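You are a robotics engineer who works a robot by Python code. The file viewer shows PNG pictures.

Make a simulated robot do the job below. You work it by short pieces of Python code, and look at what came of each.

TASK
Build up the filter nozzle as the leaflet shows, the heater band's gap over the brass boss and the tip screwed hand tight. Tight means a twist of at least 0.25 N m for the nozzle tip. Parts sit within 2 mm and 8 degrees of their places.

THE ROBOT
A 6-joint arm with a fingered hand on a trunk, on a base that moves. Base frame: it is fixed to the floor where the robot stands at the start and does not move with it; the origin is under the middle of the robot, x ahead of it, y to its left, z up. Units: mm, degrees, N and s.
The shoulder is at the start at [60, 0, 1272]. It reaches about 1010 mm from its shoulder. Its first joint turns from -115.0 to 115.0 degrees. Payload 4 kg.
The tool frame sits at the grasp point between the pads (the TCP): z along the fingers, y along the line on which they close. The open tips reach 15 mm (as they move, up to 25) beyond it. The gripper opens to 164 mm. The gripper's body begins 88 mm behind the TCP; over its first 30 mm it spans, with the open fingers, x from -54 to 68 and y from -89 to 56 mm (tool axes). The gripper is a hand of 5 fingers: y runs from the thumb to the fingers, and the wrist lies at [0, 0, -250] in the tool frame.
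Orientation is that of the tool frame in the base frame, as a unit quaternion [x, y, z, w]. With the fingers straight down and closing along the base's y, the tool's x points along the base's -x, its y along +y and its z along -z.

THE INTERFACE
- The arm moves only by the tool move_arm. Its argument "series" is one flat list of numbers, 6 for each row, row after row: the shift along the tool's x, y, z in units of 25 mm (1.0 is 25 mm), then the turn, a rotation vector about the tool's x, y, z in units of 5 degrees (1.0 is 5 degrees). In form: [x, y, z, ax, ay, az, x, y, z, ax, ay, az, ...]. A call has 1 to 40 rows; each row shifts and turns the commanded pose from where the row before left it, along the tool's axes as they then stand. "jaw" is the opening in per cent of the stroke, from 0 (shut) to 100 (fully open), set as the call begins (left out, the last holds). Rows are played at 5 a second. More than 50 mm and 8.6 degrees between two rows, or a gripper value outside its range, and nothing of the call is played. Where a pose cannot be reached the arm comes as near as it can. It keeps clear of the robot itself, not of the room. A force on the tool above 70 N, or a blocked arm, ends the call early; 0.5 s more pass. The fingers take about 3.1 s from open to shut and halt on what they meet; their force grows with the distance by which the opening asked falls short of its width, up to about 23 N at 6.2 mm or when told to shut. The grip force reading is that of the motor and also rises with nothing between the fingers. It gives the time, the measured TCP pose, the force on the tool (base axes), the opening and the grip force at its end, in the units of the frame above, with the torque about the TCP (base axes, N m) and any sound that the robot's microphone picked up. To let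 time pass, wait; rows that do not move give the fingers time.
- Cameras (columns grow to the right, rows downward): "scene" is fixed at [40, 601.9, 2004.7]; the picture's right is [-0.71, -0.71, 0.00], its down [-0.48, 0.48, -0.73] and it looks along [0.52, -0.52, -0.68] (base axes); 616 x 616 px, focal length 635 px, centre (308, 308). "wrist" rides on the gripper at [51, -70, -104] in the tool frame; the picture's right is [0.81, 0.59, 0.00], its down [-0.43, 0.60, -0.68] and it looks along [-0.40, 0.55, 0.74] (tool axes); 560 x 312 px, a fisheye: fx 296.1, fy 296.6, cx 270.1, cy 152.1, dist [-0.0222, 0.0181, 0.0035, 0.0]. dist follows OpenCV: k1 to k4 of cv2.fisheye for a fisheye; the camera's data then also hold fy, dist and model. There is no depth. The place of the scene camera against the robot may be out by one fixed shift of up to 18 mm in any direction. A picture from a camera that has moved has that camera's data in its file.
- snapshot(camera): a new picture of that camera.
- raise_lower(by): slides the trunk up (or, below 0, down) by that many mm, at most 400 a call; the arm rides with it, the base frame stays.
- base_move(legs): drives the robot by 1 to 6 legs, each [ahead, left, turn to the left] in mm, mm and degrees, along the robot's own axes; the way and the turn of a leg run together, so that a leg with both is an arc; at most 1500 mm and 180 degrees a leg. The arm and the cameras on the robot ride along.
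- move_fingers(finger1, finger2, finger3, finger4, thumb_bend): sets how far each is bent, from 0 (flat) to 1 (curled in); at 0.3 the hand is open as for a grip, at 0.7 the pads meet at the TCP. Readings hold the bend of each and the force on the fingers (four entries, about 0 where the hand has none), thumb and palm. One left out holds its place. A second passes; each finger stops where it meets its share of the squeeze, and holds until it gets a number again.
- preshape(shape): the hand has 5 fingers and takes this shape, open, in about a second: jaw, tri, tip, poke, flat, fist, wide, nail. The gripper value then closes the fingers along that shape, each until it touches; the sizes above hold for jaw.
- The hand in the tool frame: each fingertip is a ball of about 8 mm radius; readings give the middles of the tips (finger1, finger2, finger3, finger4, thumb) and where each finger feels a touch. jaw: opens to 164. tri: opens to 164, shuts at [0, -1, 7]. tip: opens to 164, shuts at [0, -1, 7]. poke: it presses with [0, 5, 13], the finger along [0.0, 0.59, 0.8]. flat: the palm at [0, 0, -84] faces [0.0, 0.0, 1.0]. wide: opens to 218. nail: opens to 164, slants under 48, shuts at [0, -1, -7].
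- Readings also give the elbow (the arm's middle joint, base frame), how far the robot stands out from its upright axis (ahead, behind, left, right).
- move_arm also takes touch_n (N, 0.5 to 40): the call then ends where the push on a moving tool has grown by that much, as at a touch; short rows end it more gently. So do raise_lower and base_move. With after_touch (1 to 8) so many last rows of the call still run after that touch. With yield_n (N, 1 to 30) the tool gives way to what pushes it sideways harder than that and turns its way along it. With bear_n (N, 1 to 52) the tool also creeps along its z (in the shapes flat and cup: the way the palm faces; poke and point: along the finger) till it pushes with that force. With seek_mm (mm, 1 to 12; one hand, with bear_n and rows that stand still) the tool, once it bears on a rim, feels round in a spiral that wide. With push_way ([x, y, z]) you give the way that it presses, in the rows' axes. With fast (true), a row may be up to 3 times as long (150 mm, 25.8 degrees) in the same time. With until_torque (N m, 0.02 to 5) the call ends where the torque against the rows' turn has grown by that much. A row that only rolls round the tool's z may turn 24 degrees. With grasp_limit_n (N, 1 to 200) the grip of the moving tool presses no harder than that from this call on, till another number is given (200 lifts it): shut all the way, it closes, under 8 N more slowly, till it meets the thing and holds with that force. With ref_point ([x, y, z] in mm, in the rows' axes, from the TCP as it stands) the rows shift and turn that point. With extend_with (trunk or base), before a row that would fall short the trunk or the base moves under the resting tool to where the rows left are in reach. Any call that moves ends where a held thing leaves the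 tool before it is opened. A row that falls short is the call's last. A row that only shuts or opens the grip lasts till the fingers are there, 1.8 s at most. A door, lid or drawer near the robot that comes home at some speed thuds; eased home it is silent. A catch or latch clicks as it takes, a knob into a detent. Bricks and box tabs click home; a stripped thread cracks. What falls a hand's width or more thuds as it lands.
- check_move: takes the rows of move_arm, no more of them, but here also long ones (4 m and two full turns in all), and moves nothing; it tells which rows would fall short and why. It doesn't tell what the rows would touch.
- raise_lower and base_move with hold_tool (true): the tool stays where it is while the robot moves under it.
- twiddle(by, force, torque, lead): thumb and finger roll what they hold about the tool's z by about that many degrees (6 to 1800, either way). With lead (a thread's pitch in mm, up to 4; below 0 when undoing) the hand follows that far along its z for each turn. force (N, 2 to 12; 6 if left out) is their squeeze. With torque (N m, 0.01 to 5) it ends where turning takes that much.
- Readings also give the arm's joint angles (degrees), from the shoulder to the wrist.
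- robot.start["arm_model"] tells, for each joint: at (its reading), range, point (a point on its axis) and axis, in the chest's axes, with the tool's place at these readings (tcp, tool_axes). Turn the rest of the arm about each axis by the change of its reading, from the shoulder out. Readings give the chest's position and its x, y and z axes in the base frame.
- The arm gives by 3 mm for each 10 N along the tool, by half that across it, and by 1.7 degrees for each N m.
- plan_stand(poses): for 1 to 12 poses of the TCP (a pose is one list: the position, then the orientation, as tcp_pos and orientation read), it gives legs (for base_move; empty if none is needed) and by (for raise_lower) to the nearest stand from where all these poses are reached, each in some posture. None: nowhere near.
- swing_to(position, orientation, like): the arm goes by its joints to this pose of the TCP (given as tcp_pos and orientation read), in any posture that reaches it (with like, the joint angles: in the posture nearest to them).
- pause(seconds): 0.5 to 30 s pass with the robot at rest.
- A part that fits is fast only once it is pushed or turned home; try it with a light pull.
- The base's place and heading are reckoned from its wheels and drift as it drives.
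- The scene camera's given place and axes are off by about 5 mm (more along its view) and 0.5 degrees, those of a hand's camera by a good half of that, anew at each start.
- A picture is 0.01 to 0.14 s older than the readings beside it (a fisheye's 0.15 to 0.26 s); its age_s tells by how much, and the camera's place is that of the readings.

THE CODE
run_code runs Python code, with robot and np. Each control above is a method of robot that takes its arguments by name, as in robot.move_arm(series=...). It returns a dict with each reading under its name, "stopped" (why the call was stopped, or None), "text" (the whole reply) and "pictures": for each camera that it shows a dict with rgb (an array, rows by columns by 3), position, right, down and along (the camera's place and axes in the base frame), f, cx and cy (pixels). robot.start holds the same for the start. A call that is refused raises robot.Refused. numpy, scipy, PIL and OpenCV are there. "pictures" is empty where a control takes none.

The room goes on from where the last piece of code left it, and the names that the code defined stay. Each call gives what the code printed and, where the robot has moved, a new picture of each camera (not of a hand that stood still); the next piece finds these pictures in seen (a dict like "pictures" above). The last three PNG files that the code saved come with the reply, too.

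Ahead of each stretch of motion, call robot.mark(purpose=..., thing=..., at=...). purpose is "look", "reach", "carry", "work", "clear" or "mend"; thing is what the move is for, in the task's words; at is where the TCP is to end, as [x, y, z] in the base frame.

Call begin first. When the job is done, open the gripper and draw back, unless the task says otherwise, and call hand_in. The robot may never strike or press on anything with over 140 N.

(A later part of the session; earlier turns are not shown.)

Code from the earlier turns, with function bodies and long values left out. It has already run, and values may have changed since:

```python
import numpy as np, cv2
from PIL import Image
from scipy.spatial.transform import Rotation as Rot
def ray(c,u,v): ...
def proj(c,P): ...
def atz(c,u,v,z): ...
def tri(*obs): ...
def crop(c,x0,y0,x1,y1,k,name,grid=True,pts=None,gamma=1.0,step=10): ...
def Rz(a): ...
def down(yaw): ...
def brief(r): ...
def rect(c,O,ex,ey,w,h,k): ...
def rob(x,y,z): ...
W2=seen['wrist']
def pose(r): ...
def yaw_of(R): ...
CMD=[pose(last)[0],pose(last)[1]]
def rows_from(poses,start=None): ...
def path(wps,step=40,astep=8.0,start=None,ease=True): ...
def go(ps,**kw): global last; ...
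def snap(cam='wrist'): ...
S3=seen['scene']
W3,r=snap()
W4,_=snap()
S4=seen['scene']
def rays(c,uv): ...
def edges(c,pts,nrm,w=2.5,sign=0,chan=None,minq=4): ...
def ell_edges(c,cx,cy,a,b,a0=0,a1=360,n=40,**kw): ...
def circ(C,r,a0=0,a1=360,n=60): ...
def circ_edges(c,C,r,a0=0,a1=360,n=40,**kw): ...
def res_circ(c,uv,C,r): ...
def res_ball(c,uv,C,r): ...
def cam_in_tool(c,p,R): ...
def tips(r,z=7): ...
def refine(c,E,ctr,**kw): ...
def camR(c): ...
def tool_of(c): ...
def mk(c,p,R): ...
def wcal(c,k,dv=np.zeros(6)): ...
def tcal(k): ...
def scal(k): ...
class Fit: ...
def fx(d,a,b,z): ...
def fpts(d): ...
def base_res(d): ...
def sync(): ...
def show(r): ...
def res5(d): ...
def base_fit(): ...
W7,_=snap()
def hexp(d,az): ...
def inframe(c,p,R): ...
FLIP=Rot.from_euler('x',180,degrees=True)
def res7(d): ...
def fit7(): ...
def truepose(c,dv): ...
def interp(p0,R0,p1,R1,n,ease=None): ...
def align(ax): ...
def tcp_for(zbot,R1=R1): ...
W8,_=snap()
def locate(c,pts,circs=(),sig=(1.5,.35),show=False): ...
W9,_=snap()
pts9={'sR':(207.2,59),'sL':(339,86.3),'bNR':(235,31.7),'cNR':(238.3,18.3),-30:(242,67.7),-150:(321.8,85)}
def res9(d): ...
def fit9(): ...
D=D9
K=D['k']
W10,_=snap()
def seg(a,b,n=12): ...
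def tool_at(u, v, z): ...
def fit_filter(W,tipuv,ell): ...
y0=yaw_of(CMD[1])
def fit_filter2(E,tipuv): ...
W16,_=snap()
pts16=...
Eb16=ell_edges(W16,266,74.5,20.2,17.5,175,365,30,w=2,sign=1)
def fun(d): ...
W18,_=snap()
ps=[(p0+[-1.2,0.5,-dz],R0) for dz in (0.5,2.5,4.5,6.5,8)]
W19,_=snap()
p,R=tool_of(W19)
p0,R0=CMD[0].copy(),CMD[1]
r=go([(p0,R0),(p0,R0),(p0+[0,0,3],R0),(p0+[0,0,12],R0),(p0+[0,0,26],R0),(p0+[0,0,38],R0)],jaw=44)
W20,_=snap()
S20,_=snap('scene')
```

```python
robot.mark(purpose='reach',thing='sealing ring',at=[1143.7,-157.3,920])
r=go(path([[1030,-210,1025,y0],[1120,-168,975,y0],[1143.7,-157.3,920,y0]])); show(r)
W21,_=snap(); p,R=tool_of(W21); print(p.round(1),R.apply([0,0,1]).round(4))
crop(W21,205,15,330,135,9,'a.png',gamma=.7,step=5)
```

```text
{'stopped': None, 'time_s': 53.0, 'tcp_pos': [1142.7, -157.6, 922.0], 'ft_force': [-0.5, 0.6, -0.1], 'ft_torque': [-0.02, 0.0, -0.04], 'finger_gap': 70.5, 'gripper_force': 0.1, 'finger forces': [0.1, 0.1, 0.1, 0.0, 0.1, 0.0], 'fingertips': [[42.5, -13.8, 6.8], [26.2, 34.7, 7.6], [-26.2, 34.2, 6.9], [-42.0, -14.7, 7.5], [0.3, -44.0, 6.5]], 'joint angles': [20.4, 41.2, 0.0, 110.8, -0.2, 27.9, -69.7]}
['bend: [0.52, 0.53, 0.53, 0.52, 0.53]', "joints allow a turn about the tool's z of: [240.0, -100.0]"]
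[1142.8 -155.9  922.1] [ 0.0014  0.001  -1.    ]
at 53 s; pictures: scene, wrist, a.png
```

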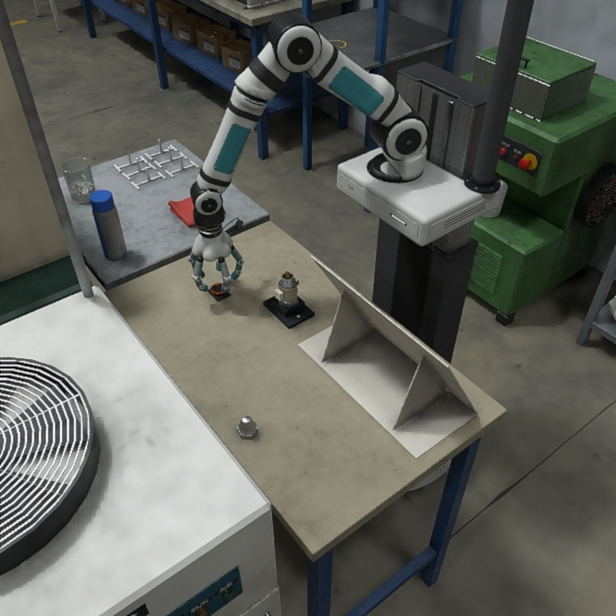

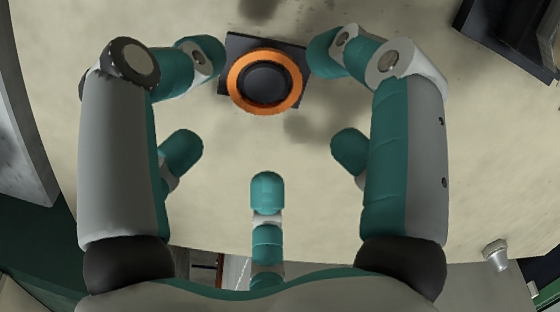

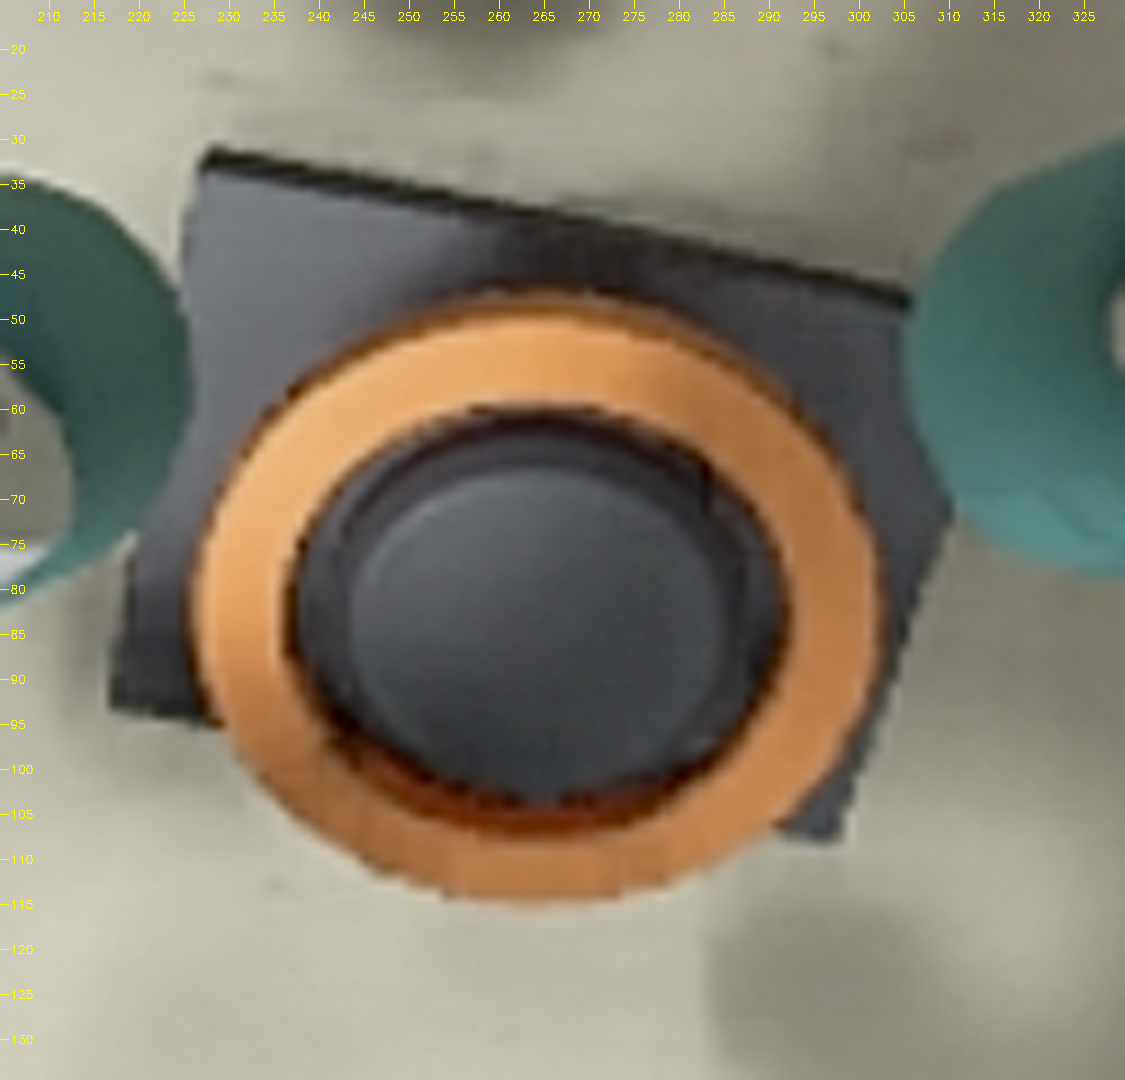

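```python
crop(W21,440,0,560,100,9,'b.png',gamma=.5,step=5)
red=[1,0,-.35]
E21o=np.vstack([ell_edges(W21,264.2,81.8,38.5,32.7,-10,190,36,w=2,sign=-1,chan=[1,0,-1],minq=3)])
E21o=np.vstack([ell_edges(W21,264.2,81.8,38.5,32.7,30,150,24,w=1.8,sign=0),ell_edges(W21,264.2,81.8,38.3,32.7,160,385,40,w=1.3,sign=-1)])
E21i=ell_edges(W21,264.3,83.4,28.2,24.2,n=60,w=1.5,sign=1)
crop(W21,205,15,330,135,9,'a.png',gamma=.7,step=5,pts=np.vstack([E21o,E21i]))
RV={}
pts18={'sR':(212.3,30.2),'sL':(321.7,53.5),-30:(238.7,32.7),-150:(304.7,46.5)}
pts19={'sR':(210,33),'sL':(321.6,56.5),-30:(236,36),-150:(304.3,49.7)}
ims=[]
for n,W,dv in [('2',W2,D['dW2']),('7',W7,D['dW7']),('8',W8,D['dW8']),('9',W9,D['dW9']),('10',W10,D['dW9']),('16',W16,None),('18',W18,None),('19',W19,None)]:
    if dv is None: dv=locate(W,{'16':pts16,'18':pts18,'19':pts19}[n],sig=(1.2,.25))
    C=wcal(W,K,dv); ctr=np.array([1143.7,-157.3,875.5])
    # centre on the orange blob first
    u=proj(C,ctr); im=W['rgb'].astype(float); m=(im[...,0]-im[...,2]>55)&(im[...,0]-im[...,1]>30)
    yy,xx=np.nonzero(m); s_=np.hypot(xx-u[0],yy-u[1])<26
    Ei=circ_edges(C,ctr,16,n=36,w=2,sign=1,chan=[1,0,0])
    RV[n]=(W,dv,Ei)
    x0,y0_=int(u[0])-26,int(u[1])-26; crop(W,x0,y0_,x0+52,y0_+52,6,'t.png',grid=False,pts=Ei); ims.append(np.array(Image.open('t.png')))
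Image.fromarray(np.vstack([np.hstack(ims[:4]),np.hstack(ims[4:])])).save('c.png')
import os; os.remove('t.png')
```

```text
dv [-0.65 -0.66 -0.16 -0.01  0.08 -0.06] +- [0.53 0.54 0.71 0.2  0.2  0.15]
rms [0.76]
dv [-0.95 -0.05 -1.49 -0.08 -0.05  0.08] +- [0.44 0.52 0.87 0.23 0.21 0.2 ]
rms [0.62]
dv [-0.75 -0.41 -0.54 -0.12 -0.06 -0.  ] +- [0.44 0.51 0.8  0.23 0.21 0.19]
rms [0.77]
at 53 s; pictures: b.png, a.png, c.png
```

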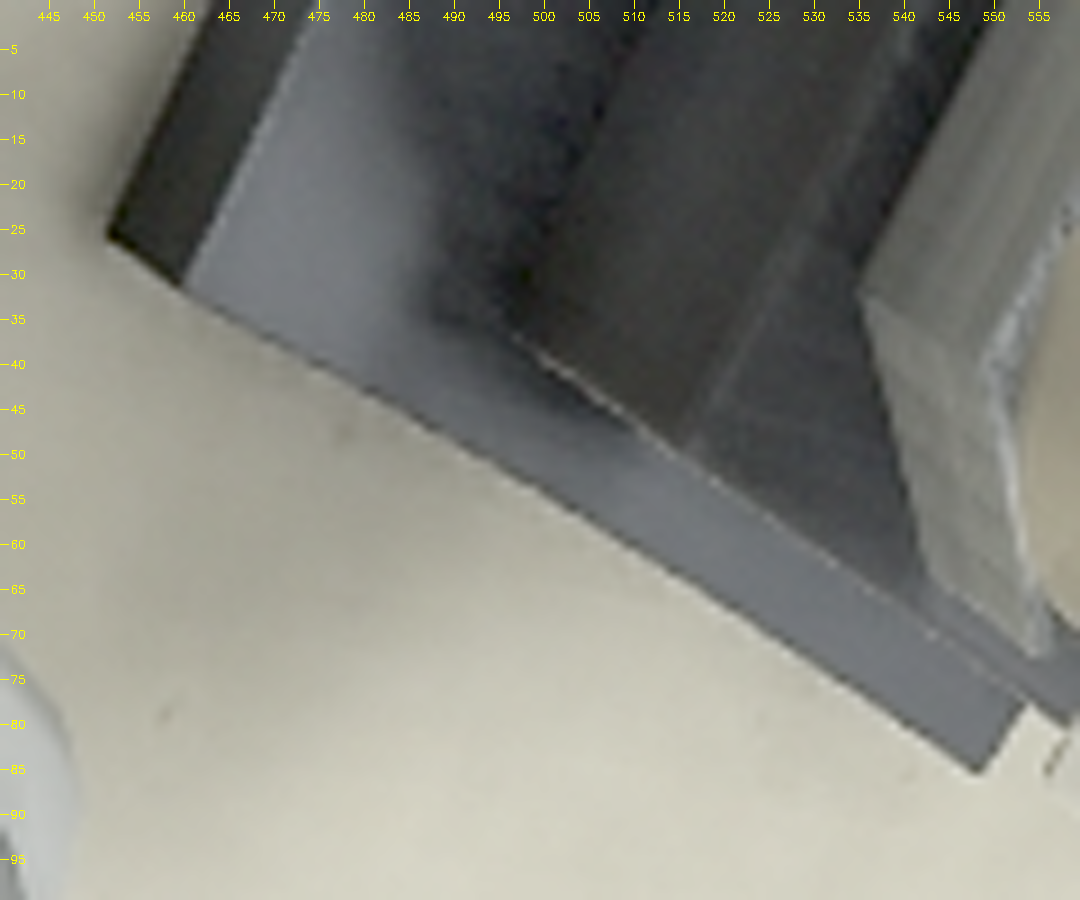

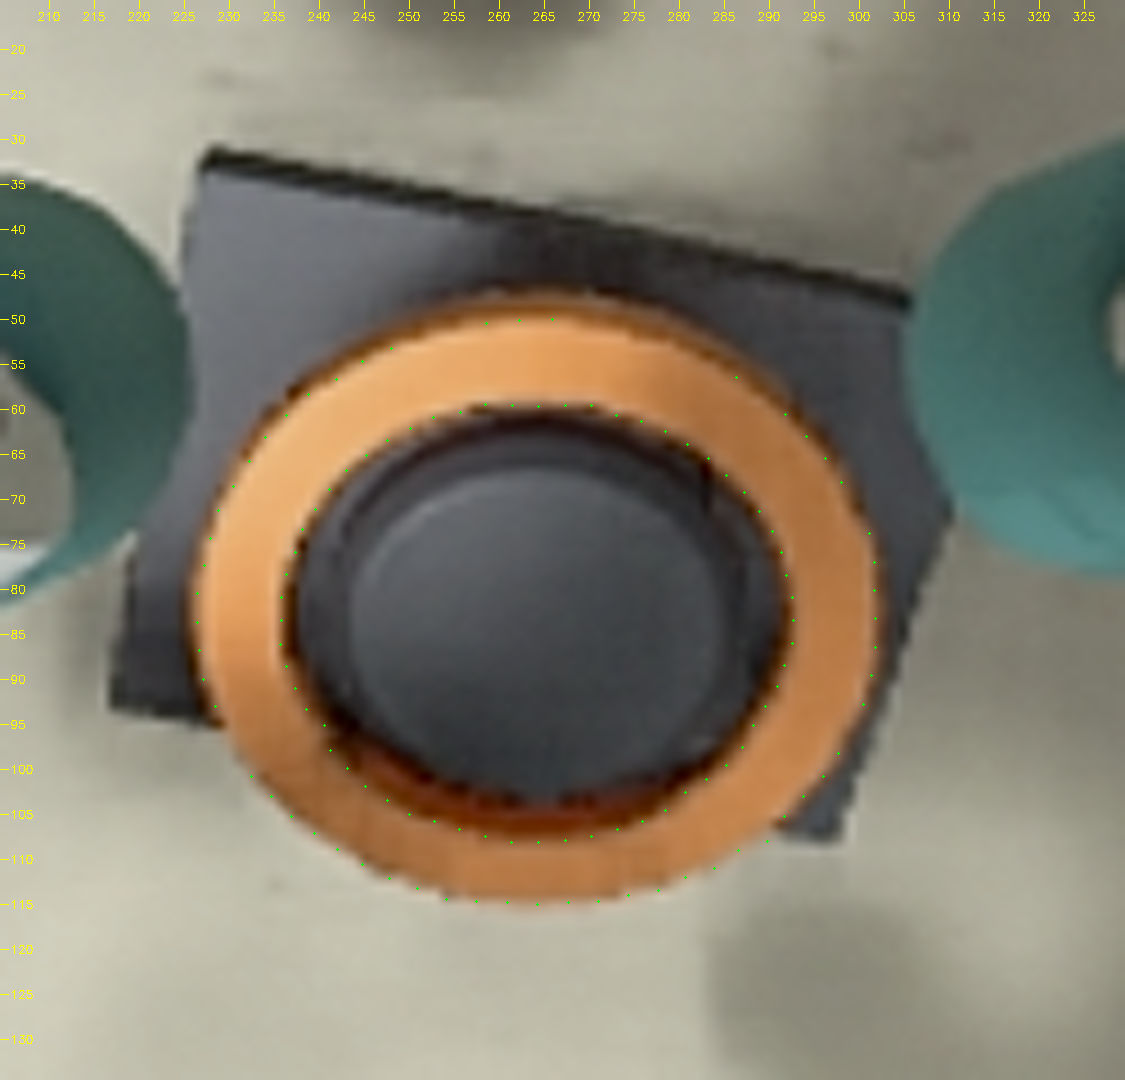

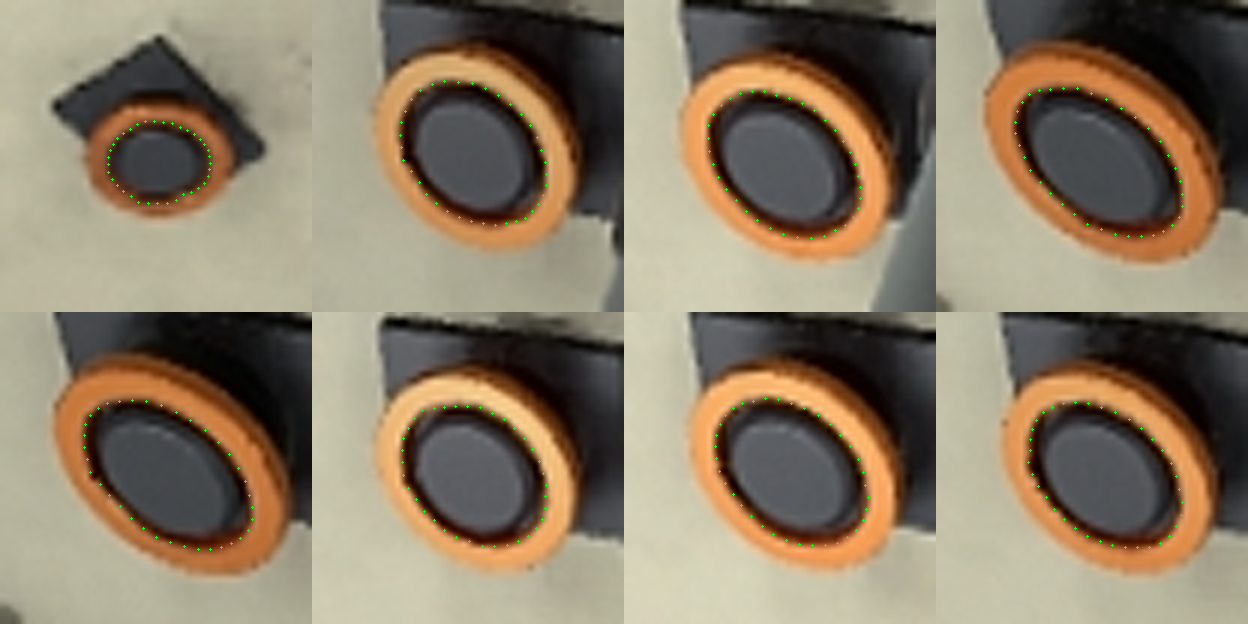

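```python
pts21={'tFR':(451.3,25.6),'pFR':(460,31.7),'pFL':(548.2,85.7),'bFR':(515.8,50),30:(548.5,39)}
pts9['bNR']=(235,30.5); pts9.pop(-30,None)
WV={'2':W2,'7':W7,'8':W8,'9':W9,'16':W16,'18':W18,'19':W19}
def fres(d,C,pts):
    P=fpts(d); return (proj(C,[P[k] if isinstance(k,str) else hexp(d,k) for k in pts])-np.array(list(pts.values())))/.4
def res21(d):
    R=[]; C={n:wcal(W,d['k'],d['dW'+n]) for n,W in WV.items()}; C21=wcal(W21,d['k'],d['dW21'])
    R+=[fres(d,C['16'],pts16),res_circ(C['16'],Eb16,fx(d,0,0,d['ztop']),d['rb'])/.6,fres(d,C['18'],pts18),fres(d,C['19'],pts19),fres(d,C21,pts21)]
    for n in WV: R.append(res_circ(C[n],RV[n][2],d['ring'],d['rri'])/.8)
    R+=[res_circ(C21,E21i,d['ring'],d['rri'])/.8,res_circ(C21,E21o,d['ring'],d['rro'])/.8]
    return R
def fit21():
    f=fit9()
    for n in ('16','18','19','21'): f.add('dW'+n,np.zeros(6),[1,1,1,.2,.2,.2])
    f.add('ring',[1143.7,-157.3,875.5]);f.add('rri',16);f.add('rro',22); return f
DD=fit21().solve(lambda d: base_res(d)+res5(d)+res7(d)+res9(d)+res21(d))
p,R=truepose(W21,DD['dW21']); print('tool',p,'ring top in tool',R.inv().apply(DD['ring']-p),'cmd',CMD[0])
C21=wcal(W21,DD['k'],DD['dW21'])
for z in (3,4,5): print(z,proj(C21,DD['ring']+np.r_[DD['rro']*np.array([np.cos(np.radians(274)),np.sin(np.radians(274))]),-z]))
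```

```text
k [ 1.18  0.44 -1.85 -0.19  0.27  0.15] +- [0.43 0.52 0.85 0.1  0.07 0.07]
ks [31.21 -0.12  0.5  -0.27  0.57  1.24] +- [ 7.03  6.95 10.65  0.31  0.3   0.32]
fxy [ 960.1 -239.2] +- [0.37 0.54]
fyaw -8.82 +- 0.11
T 858.36 +- 0.87
plate [59.48 41.09] +- [0.18 0.16]
blk 30.88 +- 0.11
hp 10.96 +- 0.31
hb 34.36 +- 0.35
ztop 975.11 +- 0.82
sx 46.75 +- 0.17
sh 4.39 +- 0.35
rb 12.53 +- 0.06
band [735.29 -12.87] +- [0.61 0.62]
bh 43.07 +- 0.25
bri 20.7 +- 0.08
bro 23.59 +- 0.1
rt 54.58 +- 0.4
zt 7.02 +- 0.3
rball 9.86 +- 0.14
dW2 [-0.06  0.19 -0.18  0.02  0.02 -0.04] +- [0.71 0.7  0.72 0.1  0.09 0.09]
dW3 [ 0.33  0.39  0.34  0.05 -0.18 -0.02] +- [0.53 0.43 0.57 0.1  0.13 0.11]
dW4 [0.46 1.43 0.43 0.03 0.08 0.13] +- [0.62 0.71 0.61 0.1  0.11 0.1 ]
dW5 [ 0.78 -0.36 -0.1  -0.09  0.03  0.04] +- [0.59 0.71 0.51 0.1  0.1  0.09]
dW7 [-0.19 -1.24  0.62  0.84  0.38  0.48] +- [0.43 0.47 0.58 0.18 0.14 0.12]
rh 27.81 +- 0.12
zh 906.06 +- 0.84
rbar 19.58 +- 0.09
zs 955.44 +- 0.84
rtop 14.88 +- 0.15
bp [ 0.66  7.29 -3.69] +- [0.34 0.48 0.81]
bt [0.48 0.41] +- [0.21 0.2 ]
dW8 [ 0.33  0.12 -0.49 -0.11  0.14 -0.05] +- [0.41 0.43 0.47 0.14 0.13 0.1 ]
dW9 [-0.81  0.1  -0.03 -0.25 -0.11 -0.12] +- [0.36 0.4  0.39 0.13 0.09 0.1 ]
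b9 [ 960.16 -239.71  952.38] +- [0.37 0.6  0.92]
dW16 [-0.28  0.22  0.06 -0.2   0.06 -0.1 ] +- [0.37 0.41 0.53 0.12 0.1  0.1 ]
dW18 [-0.54 -0.12 -0.61 -0.03 -0.08  0.02] +- [0.46 0.49 0.64 0.18 0.15 0.11]
dW19 [-0.51 -0.6   0.42 -0.01 -0.19 -0.09] +- [0.47 0.49 0.63 0.18 0.16 0.11]
dW21 [-0.06 -0.31 -0.82 -0.24  0.23  0.09] +- [0.54 0.52 0.57 0.23 0.16 0.11]
ring [1144.13 -157.46  876.85] +- [0.56 0.7  0.91]
rri 16.35 +- 0.07
rro 21.98 +- 0.12
rms [1.11, 1.13, 0.75, 0.99, 0.48, 0.77, 0.47, 1.99, 0.26, 0.28, 0.49, 0.27, 0.52, 0.45, 0.54, 0.46, 1.32, 0.49, 1.24, 0.26, 1.25, 1.37, 0.61, 0.32, 0.49, 0.86, 0.92, 0.23, 1.02, 0.31, 0.36, 0.22, 0.75, 0.35, 0.36, 0.8, 0.54, 0.45, 0.36, 0.34, 0.53, 0.78, 0.24, 0.6, 0.67, 1.06, 0.31, 0.21, 0.25, 0.34, 0.23, 0.18, 0.22, 0.41, 0.32]
tool [1142.73544137 -156.22708313  921.2532232 ] ring top in tool [-0.44119203 -1.80228337 44.40431733] cmd [1143.7 -157.3  920. ]
3 [263.90493248  47.8397758 ]
4 [263.92327498  47.16702839]
5 [263.94144587  46.50174095]
at 53 s; pictures: none, as the robot has not moved
```

```python
D=DD;K=D['k'];BODY=np.array(D['fxy']);CT=tcal(K);CS=scal(D['ks'])
p0,R0=CMD[0].copy(),CMD[1]; cor=D['ring'][:2]-p[:2]
robot.mark(purpose='reach',thing='sealing ring',at=[float(D['ring'][0]),float(D['ring'][1]),882.])
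r=go([(p0+[*(cor*a),-dz],R0) for a,dz in ((.6,8),(1,20),(1,31),(1,37),(1,39))],jaw=38); show(r)
W22,_=snap(); p,R=tool_of(W22); print(p.round(1),R.apply([0,0,1]).round(4))
crop(W22,180,30,355,205,6,'a.png',gamma=.7,step=5)
```

```text
{'stopped': None, 'time_s': 54.3, 'tcp_pos': [1144.6, -159.5, 881.0], 'ft_force': [0.2, -0.6, 0.0], 'ft_torque': [-0.01, 0.0, -0.03], 'finger_gap': 63.3, 'gripper_force': 0.1, 'finger forces': [0.0, 0.1, 0.0, 0.0, 0.0, 0.0], 'fingertips': [[37.7, -12.5, 5.8], [22.7, 31.0, 6.0], [-23.1, 31.0, 7.0], [-37.0, -11.8, 5.7], [0.9, -38.7, 6.1]], 'joint angles': [20.7, 46.7, 0.0, 109.0, -0.2, 24.2, -70.0]}
['bend: [0.55, 0.55, 0.55, 0.55, 0.54]', "joints allow a turn about the tool's z of: [240.0, -100.0]"]
[1144.4 -158.   880.6] [ 0.0013 -0.0021 -1.    ]
at 54 s; pictures: scene, wrist, a.png
```

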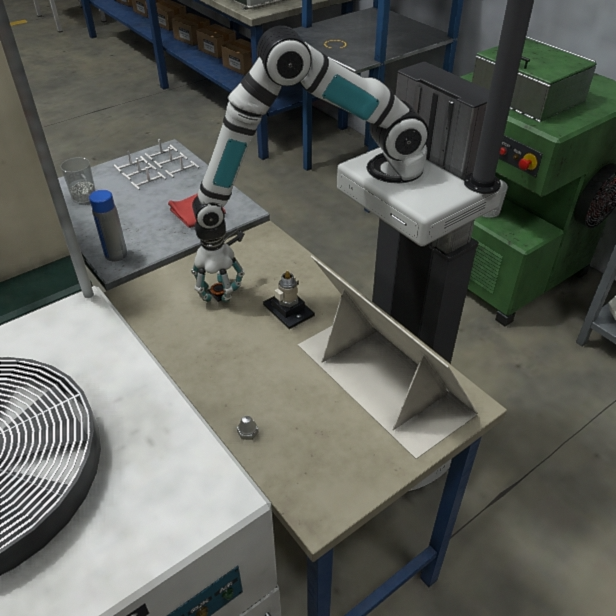

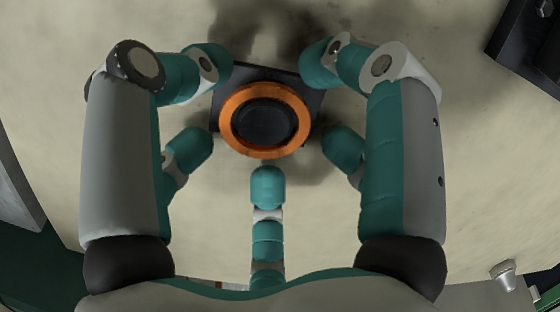

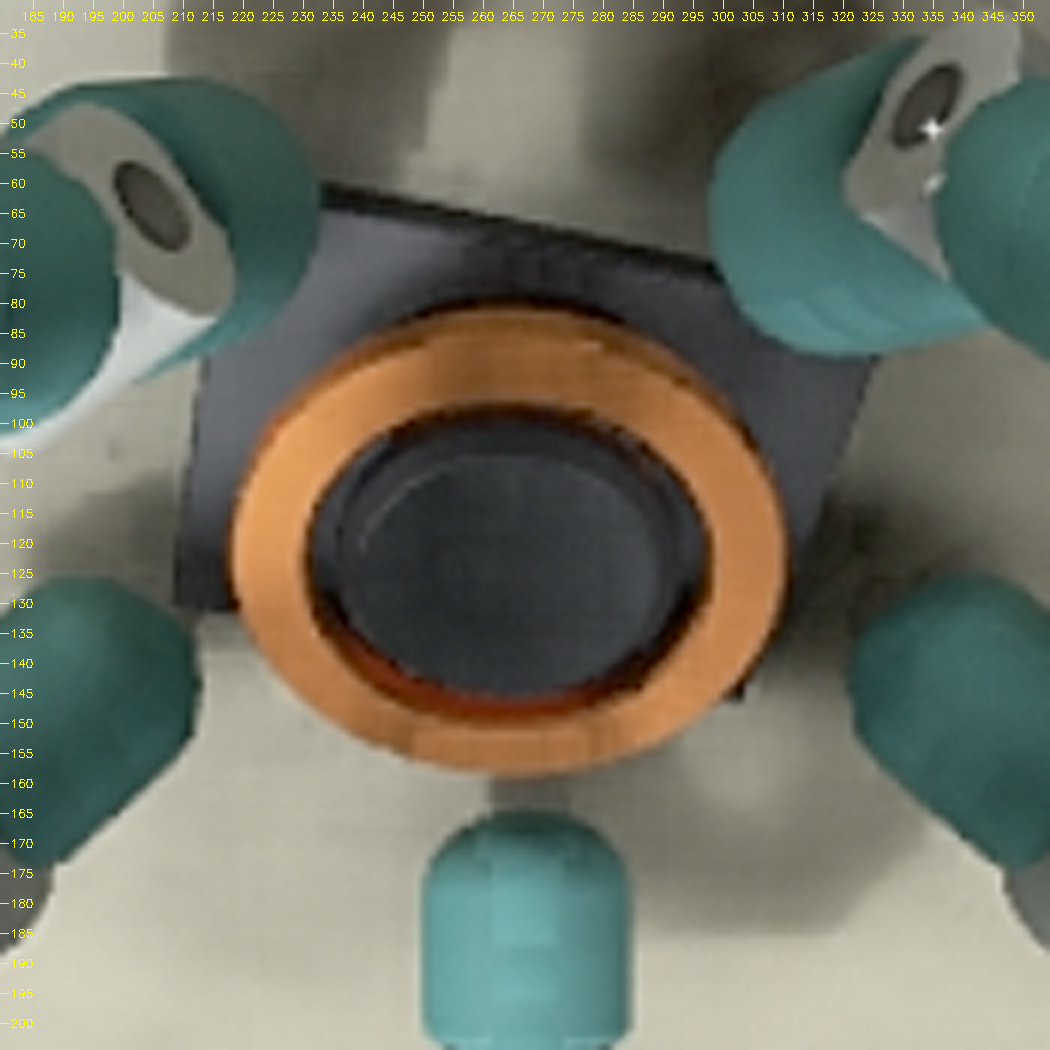

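```python
def fit_ring(Ei,Eo=None,tilt=.3,z0=5):
    f=Fit(); f.add('c',[0,0,z0]); f.add('t',[0,0],tilt)
    def fun(d):
        cb=inframe(CT,d['c'],Rot.from_rotvec([*d['t'],0],degrees=True)*FLIP)
        return [res_circ(cb,Ei,np.zeros(3),D['rri'])/.5]+([res_circ(cb,Eo,np.zeros(3),D['rro'])/.5] if Eo is not None else [])
    return f.solve(fun)
E22i=ell_edges(W22,264.4,123.7,34,27,n=60,w=1.5,sign=1,chan=[1,0,0])
E22o=np.vstack([ell_edges(W22,264.3,121.5,46.3,37,30,150,24,w=1.8,sign=0),ell_edges(W22,264.3,121.5,46.3,37,170,205,8,w=1.3,sign=-1),ell_edges(W22,264.3,121.5,46.3,37,-25,20,8,w=1.3,sign=-1)])
rr=fit_ring(E22i,E22o)
crop(W22,200,60,330,180,8,'a.png',gamma=.7,step=5,pts=np.vstack([E22i,E22o]))
```

```text
c [-0.33 -1.25  5.95] +- [0.11 0.14 0.22]
t [ 0.01 -0.26] +- [0.22 0.25]
rms [0.78, 0.44]
at 54 s; pictures: a.png
```

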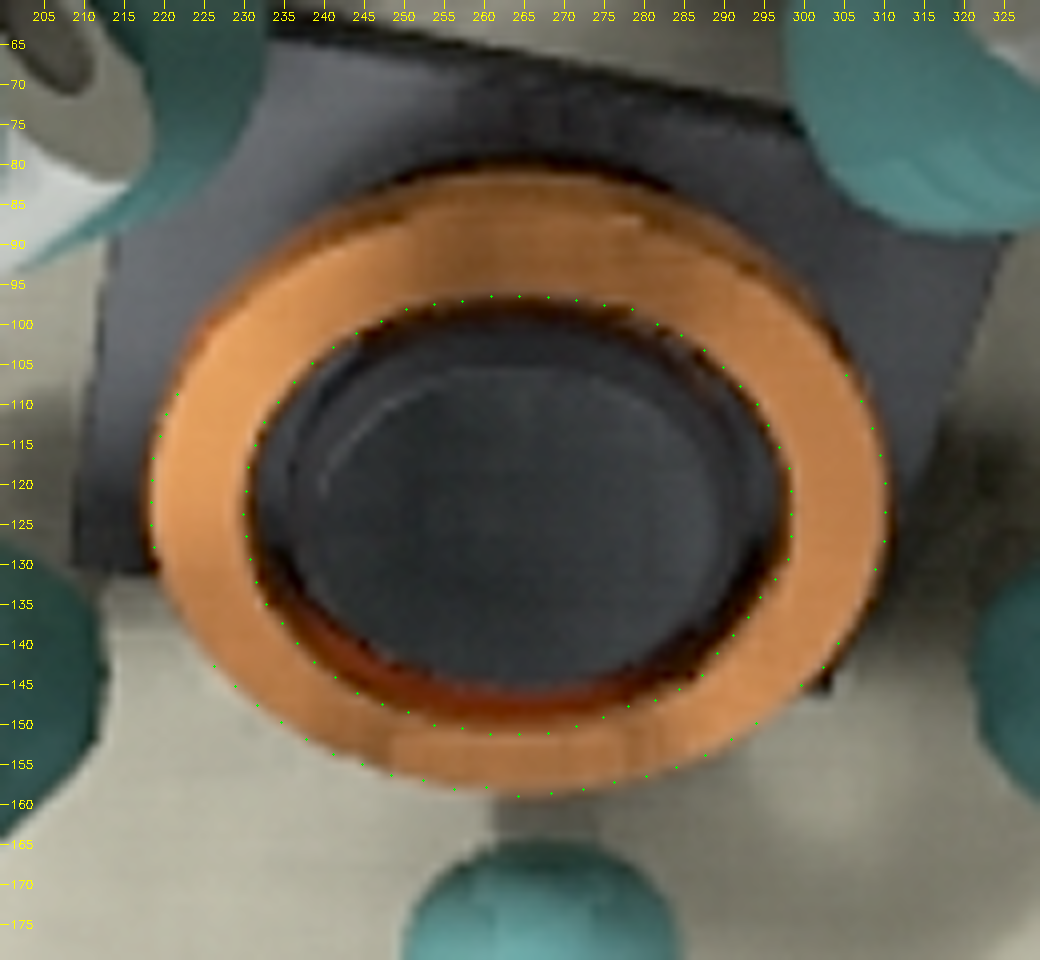

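```python
r=robot.move_arm(series=[0.]*6,jaw=0,grasp_limit_n=6); last=r; show(r)
W23,_=snap(); crop(W23,180,30,355,205,6,'a.png',gamma=.7,step=5,pts=E22i)
```

```text
{'stopped': None, 'time_s': 55.8, 'tcp_pos': [1144.2, -159.3, 881.2], 'ft_force': [2.6, -2.3, 0.4], 'ft_torque': [-0.04, -0.03, 0.01], 'finger_gap': 37.9, 'gripper_force': 4.6, 'finger forces': [2.6, 0.1, 0.0, 1.9, 3.3, 0.0], 'fingertips': [[24.3, -8.1, 5.8], [14.4, 19.6, 5.6], [-15.4, 20.1, 6.2], [-25.4, -8.0, 6.0], [-0.2, -27.3, 6.6]], 'joint angles': [20.6, 46.7, 0.0, 109.0, -0.2, 24.2, -69.9]}
['mean force: [0.13, -0.04, 0.06]', 'bend: [0.62, 0.62, 0.62, 0.61, 0.61]', 'touch: [[17.0, -6.7, 5.8], -, -, [-20.9, -6.0, 3.6], [0.4, -20.7, 4.9]]', "joints allow a turn about the tool's z of: [240.0, -100.0]"]
at 56 s; pictures: scene, wrist, a.png
```

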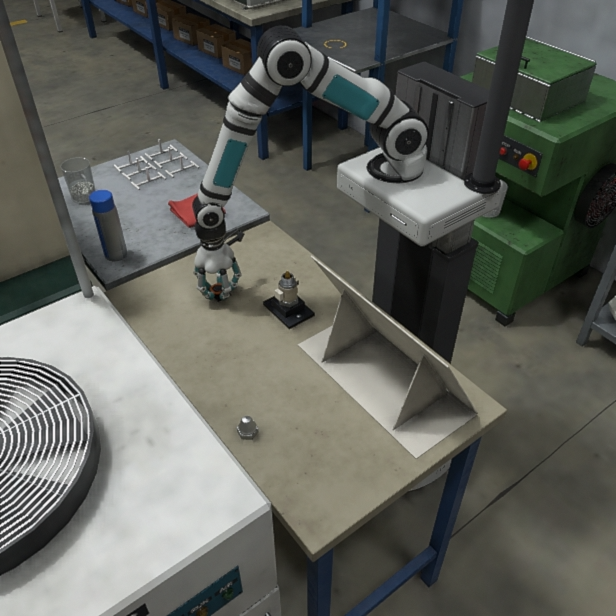

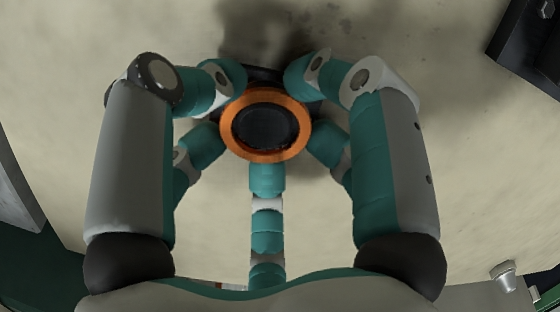

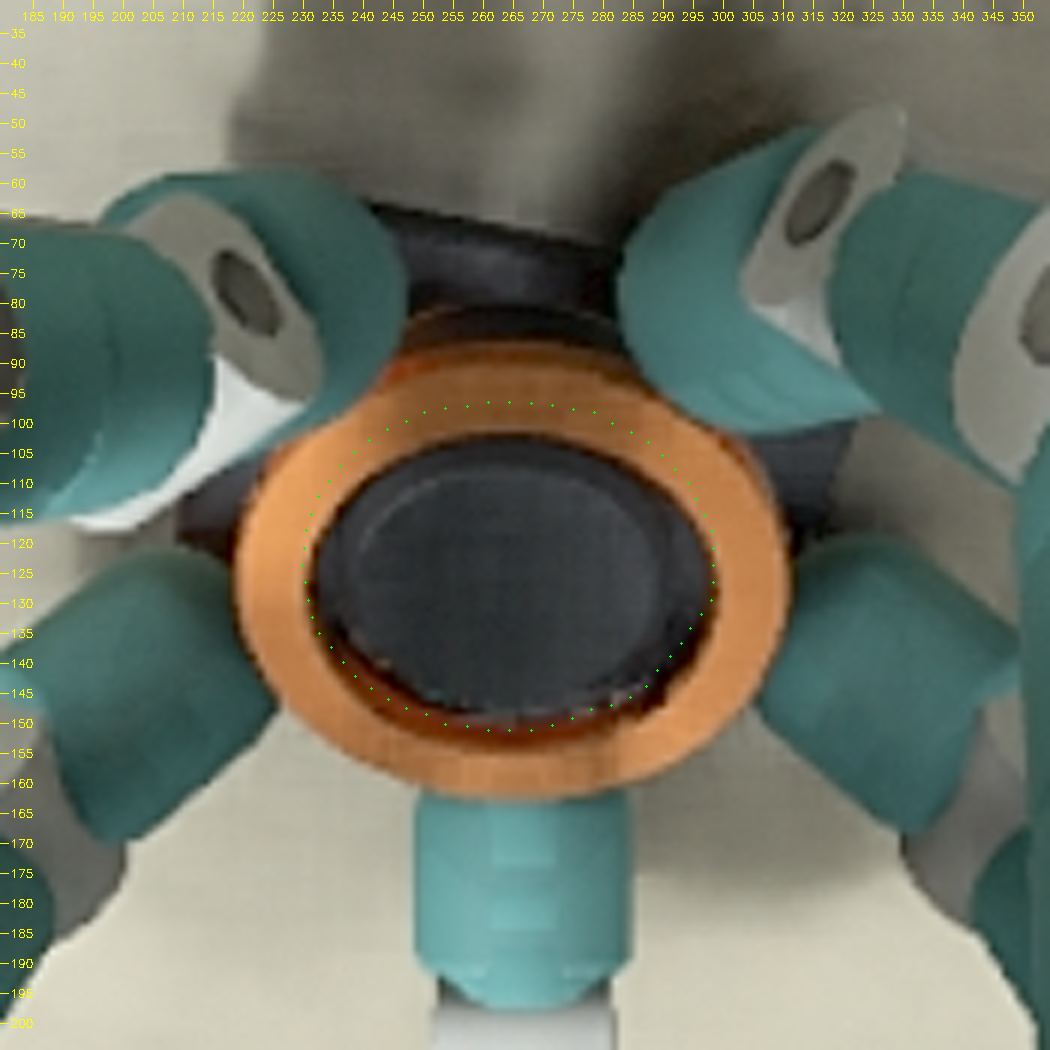

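```python
r=robot.pause(seconds=0.5); show(r)
W23,_=snap(); crop(W23,180,30,355,205,6,'a.png',gamma=.7,step=5,pts=E22i)
```

```text
{'stopped': None, 'time_s': 56.3, 'tcp_pos': [1144.5, -159.7, 880.9], 'ft_force': [1.5, -2.0, -0.2], 'ft_torque': [0.02, 0.06, -0.02], 'finger_gap': 37.5, 'gripper_force': 6.0, 'finger forces': [4.2, 2.5, 3.4, 3.4, 5.2, 0.1], 'fingertips': [[23.3, -7.1, 5.9], [13.3, 17.7, 4.9], [-13.6, 18.1, 4.7], [-25.4, -8.0, 6.0], [0.1, -26.0, 6.4]], 'joint angles': [20.6, 46.7, 0.0, 109.0, -0.1, 24.2, -70.0]}
['mean force: [1.31, -1.91, -0.17]', 'bend: [0.62, 0.63, 0.63, 0.61, 0.6]', 'touch: [[16.6, -6.1, 5.9], [10.3, 13.3, 6.2], [-8.9, 12.7, 5.4], [-21.1, -4.7, 3.6], [-0.2, -21.3, 4.6]]']
at 56 s; pictures: scene, wrist, a.png
```

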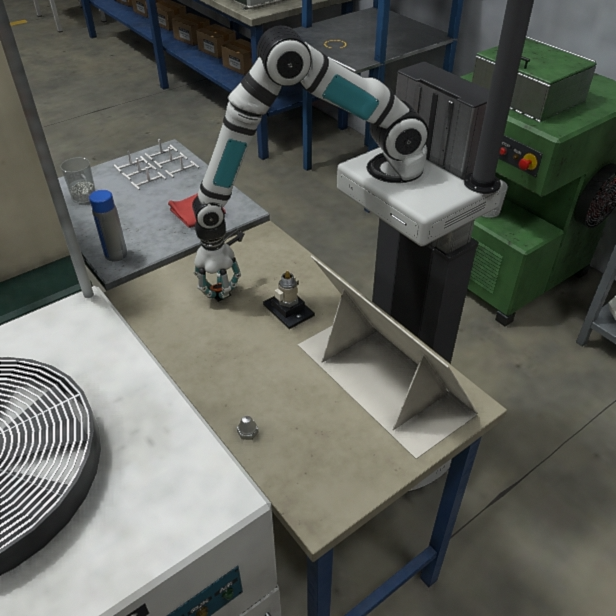

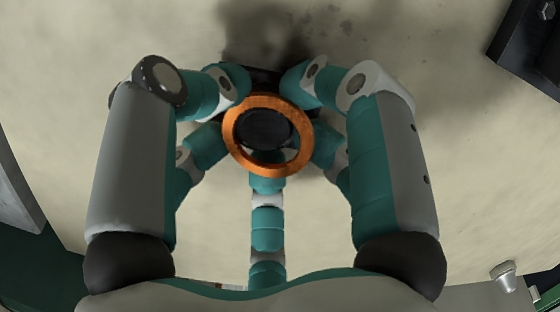

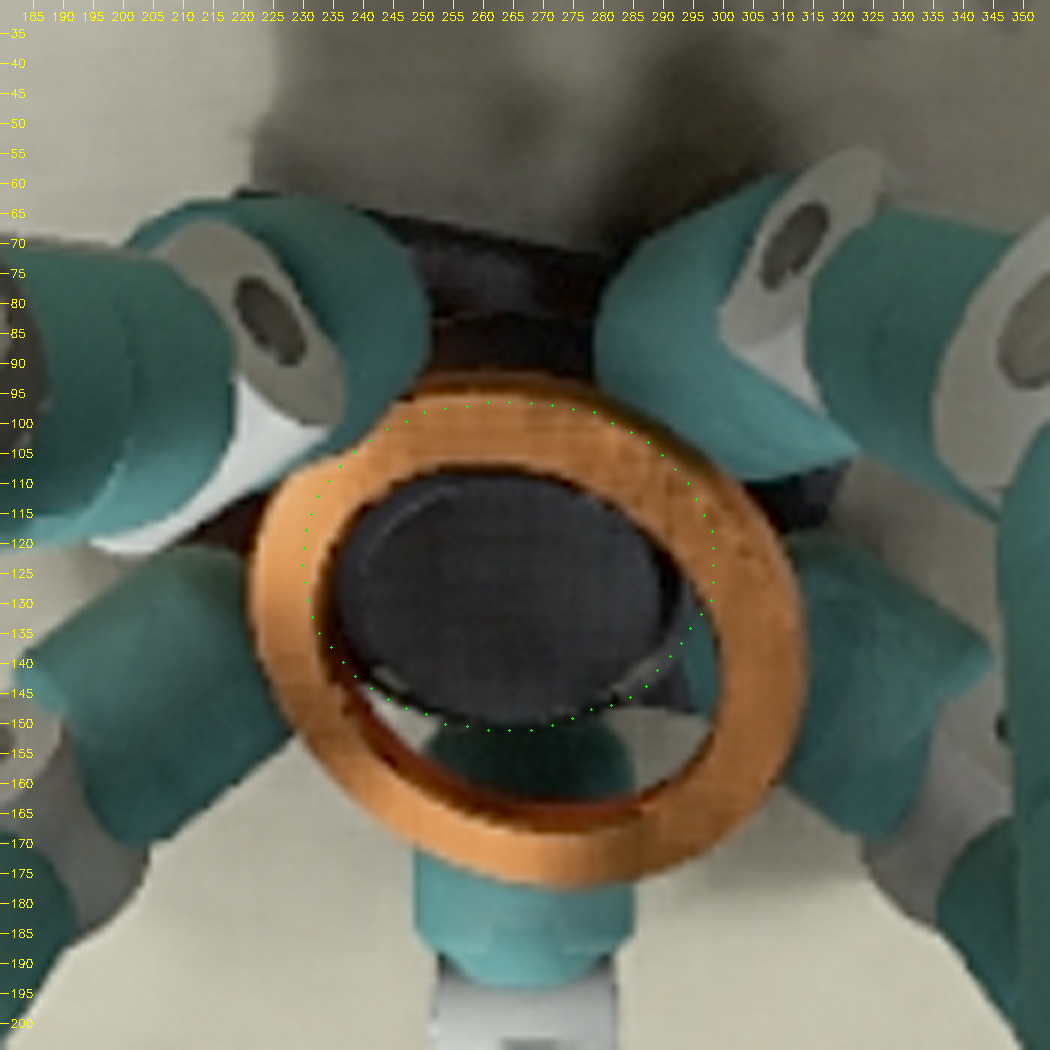

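```python
T23=np.array(r['fingertips']); 
pi=np.array([(264,106.8),(252,108),(241,113.5),(234,122),(232.3,132),(234.5,142),(240,152),(248,160.5),(258,166),(270,168.5),(282,167),(292,161),(298,152),(300,141),(298,130),(293,121),(285,113.5),(275,108.8)],float)
from scipy.interpolate import splprep,splev
def loop_edges(W,pts,n=60,closed=True,**kw):
    pts=np.array(pts,float); q=np.vstack([pts,pts[:1]]) if closed else pts
    tck,_=splprep(q.T,s=0,per=closed,k=min(3,len(q)-1)); t=np.linspace(0,1,n,endpoint=not closed); P=np.array(splev(t,tck)).T; T=np.array(splev(t,tck,der=1)).T
    N=np.stack([T[:,1],-T[:,0]],1)
    ctr=kw.pop('ctr',pts.mean(0)); N*=np.sign(((P-ctr)*N).sum(1))[:,None]
    return edges(W,P,N,**kw)
Ei=loop_edges(W23,pi,w=1.5,sign=1,chan=[1,0,0])
Eo=loop_edges(W23,[(222,122),(221.3,132),(224,144),(230,154),(238,163),(250,171),(262,175.5),(274,177),(288,174.5),(300,167),(309,156),(313.5,143),(312.5,130),(308,119)],closed=False,n=40,w=1.5,sign=-1,chan=[1,0,-.3],ctr=(266,136))
rr2=fit_ring(Ei,Eo,tilt=30,z0=0)
Rr=Rot.from_rotvec([*rr2['t'],0],degrees=True)
for t in T23:
    q=Rr.inv().apply(t-rr2['c']); rad=np.hypot(*q[:2]); dr=max(rad-22,0); dz=q[2]-np.clip(q[2],0,4.5)
    print(t,'radial',round(rad-22,1),'below ring top',round(q[2],1),'dist',round(np.hypot(dr,dz),1))
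crop(W23,200,60,330,190,8,'a.png',gamma=.7,step=5,pts=np.vstack([Ei,Eo,proj(CT,T23)]))
S23,_=snap('scene'); crop(S23,195,262,245,310,20,'b.png',gamma=.7,step=5)
```

```text
c [-0.44 -0.   -2.91] +- [0.15 0.22 0.32]
t [-16.04   8.82] +- [0.36 0.49]
rms [0.86, 2.23]
[23.3 -7.1  5.9] radial 2.3 below ring top 10.0 dist 6.0
[13.3 17.7  4.9] radial -3.1 below ring top 14.4 dist 9.9
[-13.6  18.1   4.7] radial -0.7 below ring top 10.2 dist 5.7
[-25.4  -8.    6. ] radial 5.6 below ring top 2.5 dist 5.6
[  0.1 -26.    6.4] radial 5.6 below ring top 1.8 dist 5.6
at 56 s; pictures: a.png, b.png
```

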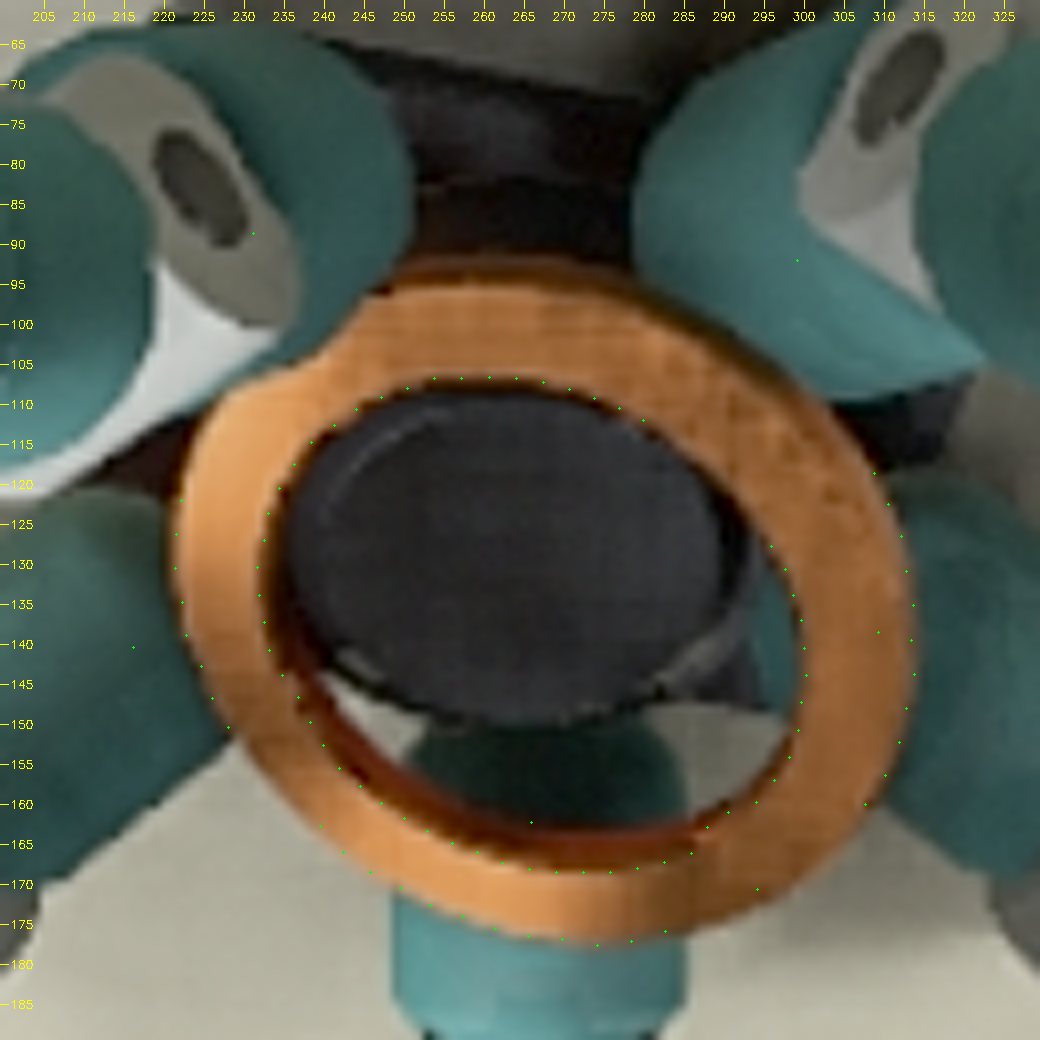

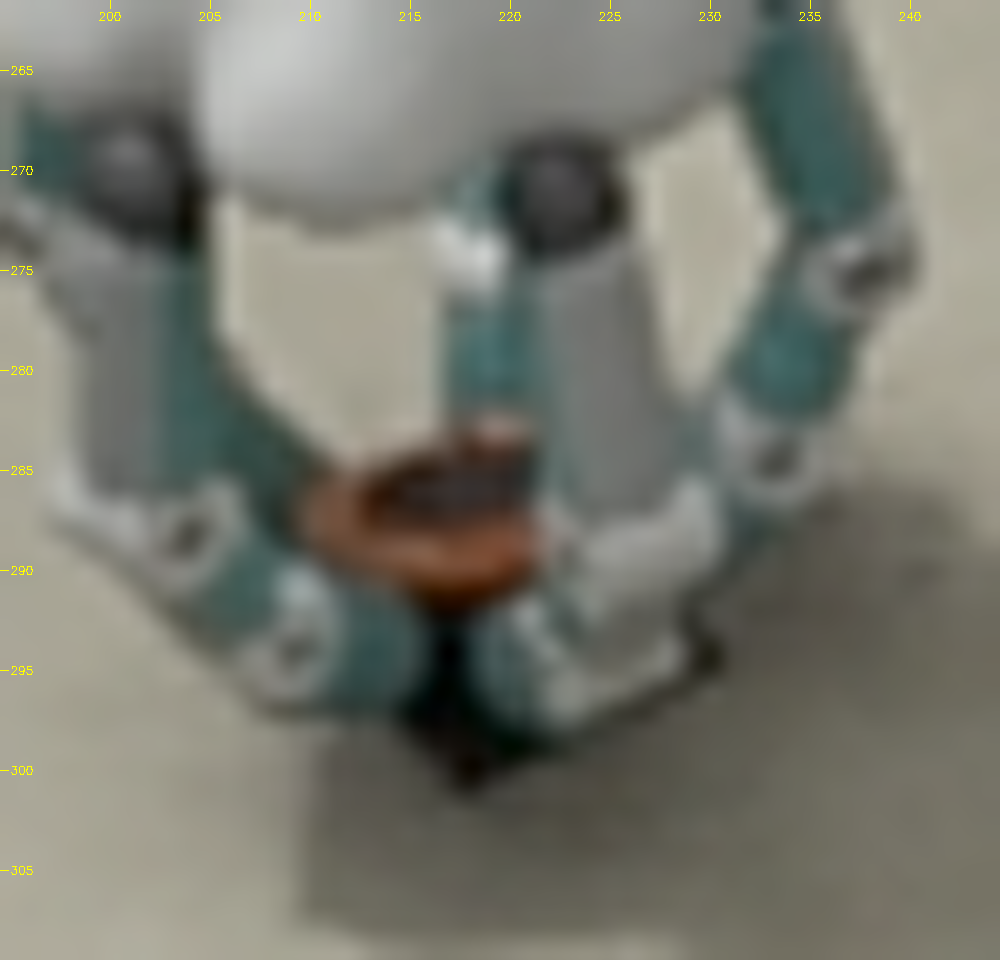

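```python
def overlay(S,W,tp,name,half=34,k=12,dv=None):
    p,R=truepose(W,dv if dv is not None else np.zeros(6)); P=p+R.apply(tp); u=proj(CS,P); c0=u.mean(0)
    pts=[]
    for q,uu in zip(P,u):
        d=(q-CS['position'])@CS['along']; th=np.linspace(0,6.28,16,endpoint=False); pts.append(uu+8*CS['f']/d*np.stack([np.cos(th),np.sin(th)],1))
    x0,y0_=int(c0[0]-half),int(c0[1]-half)
    crop(S,x0,y0_,x0+2*half,y0_+2*half,k,name,pts=np.vstack(pts),gamma=.7,step=5)
overlay(S20,W20,tips(44),'a.png',half=28,k=20)
overlay(S3,W3,tips(90),'b.png',half=48,k=12,dv=D['dW3'])
overlay(S4,W4,tips(53.7),'c.png',half=38,k=15,dv=D['dW4'])
```

```text
at 56 s; pictures: a.png, b.png, c.png
```

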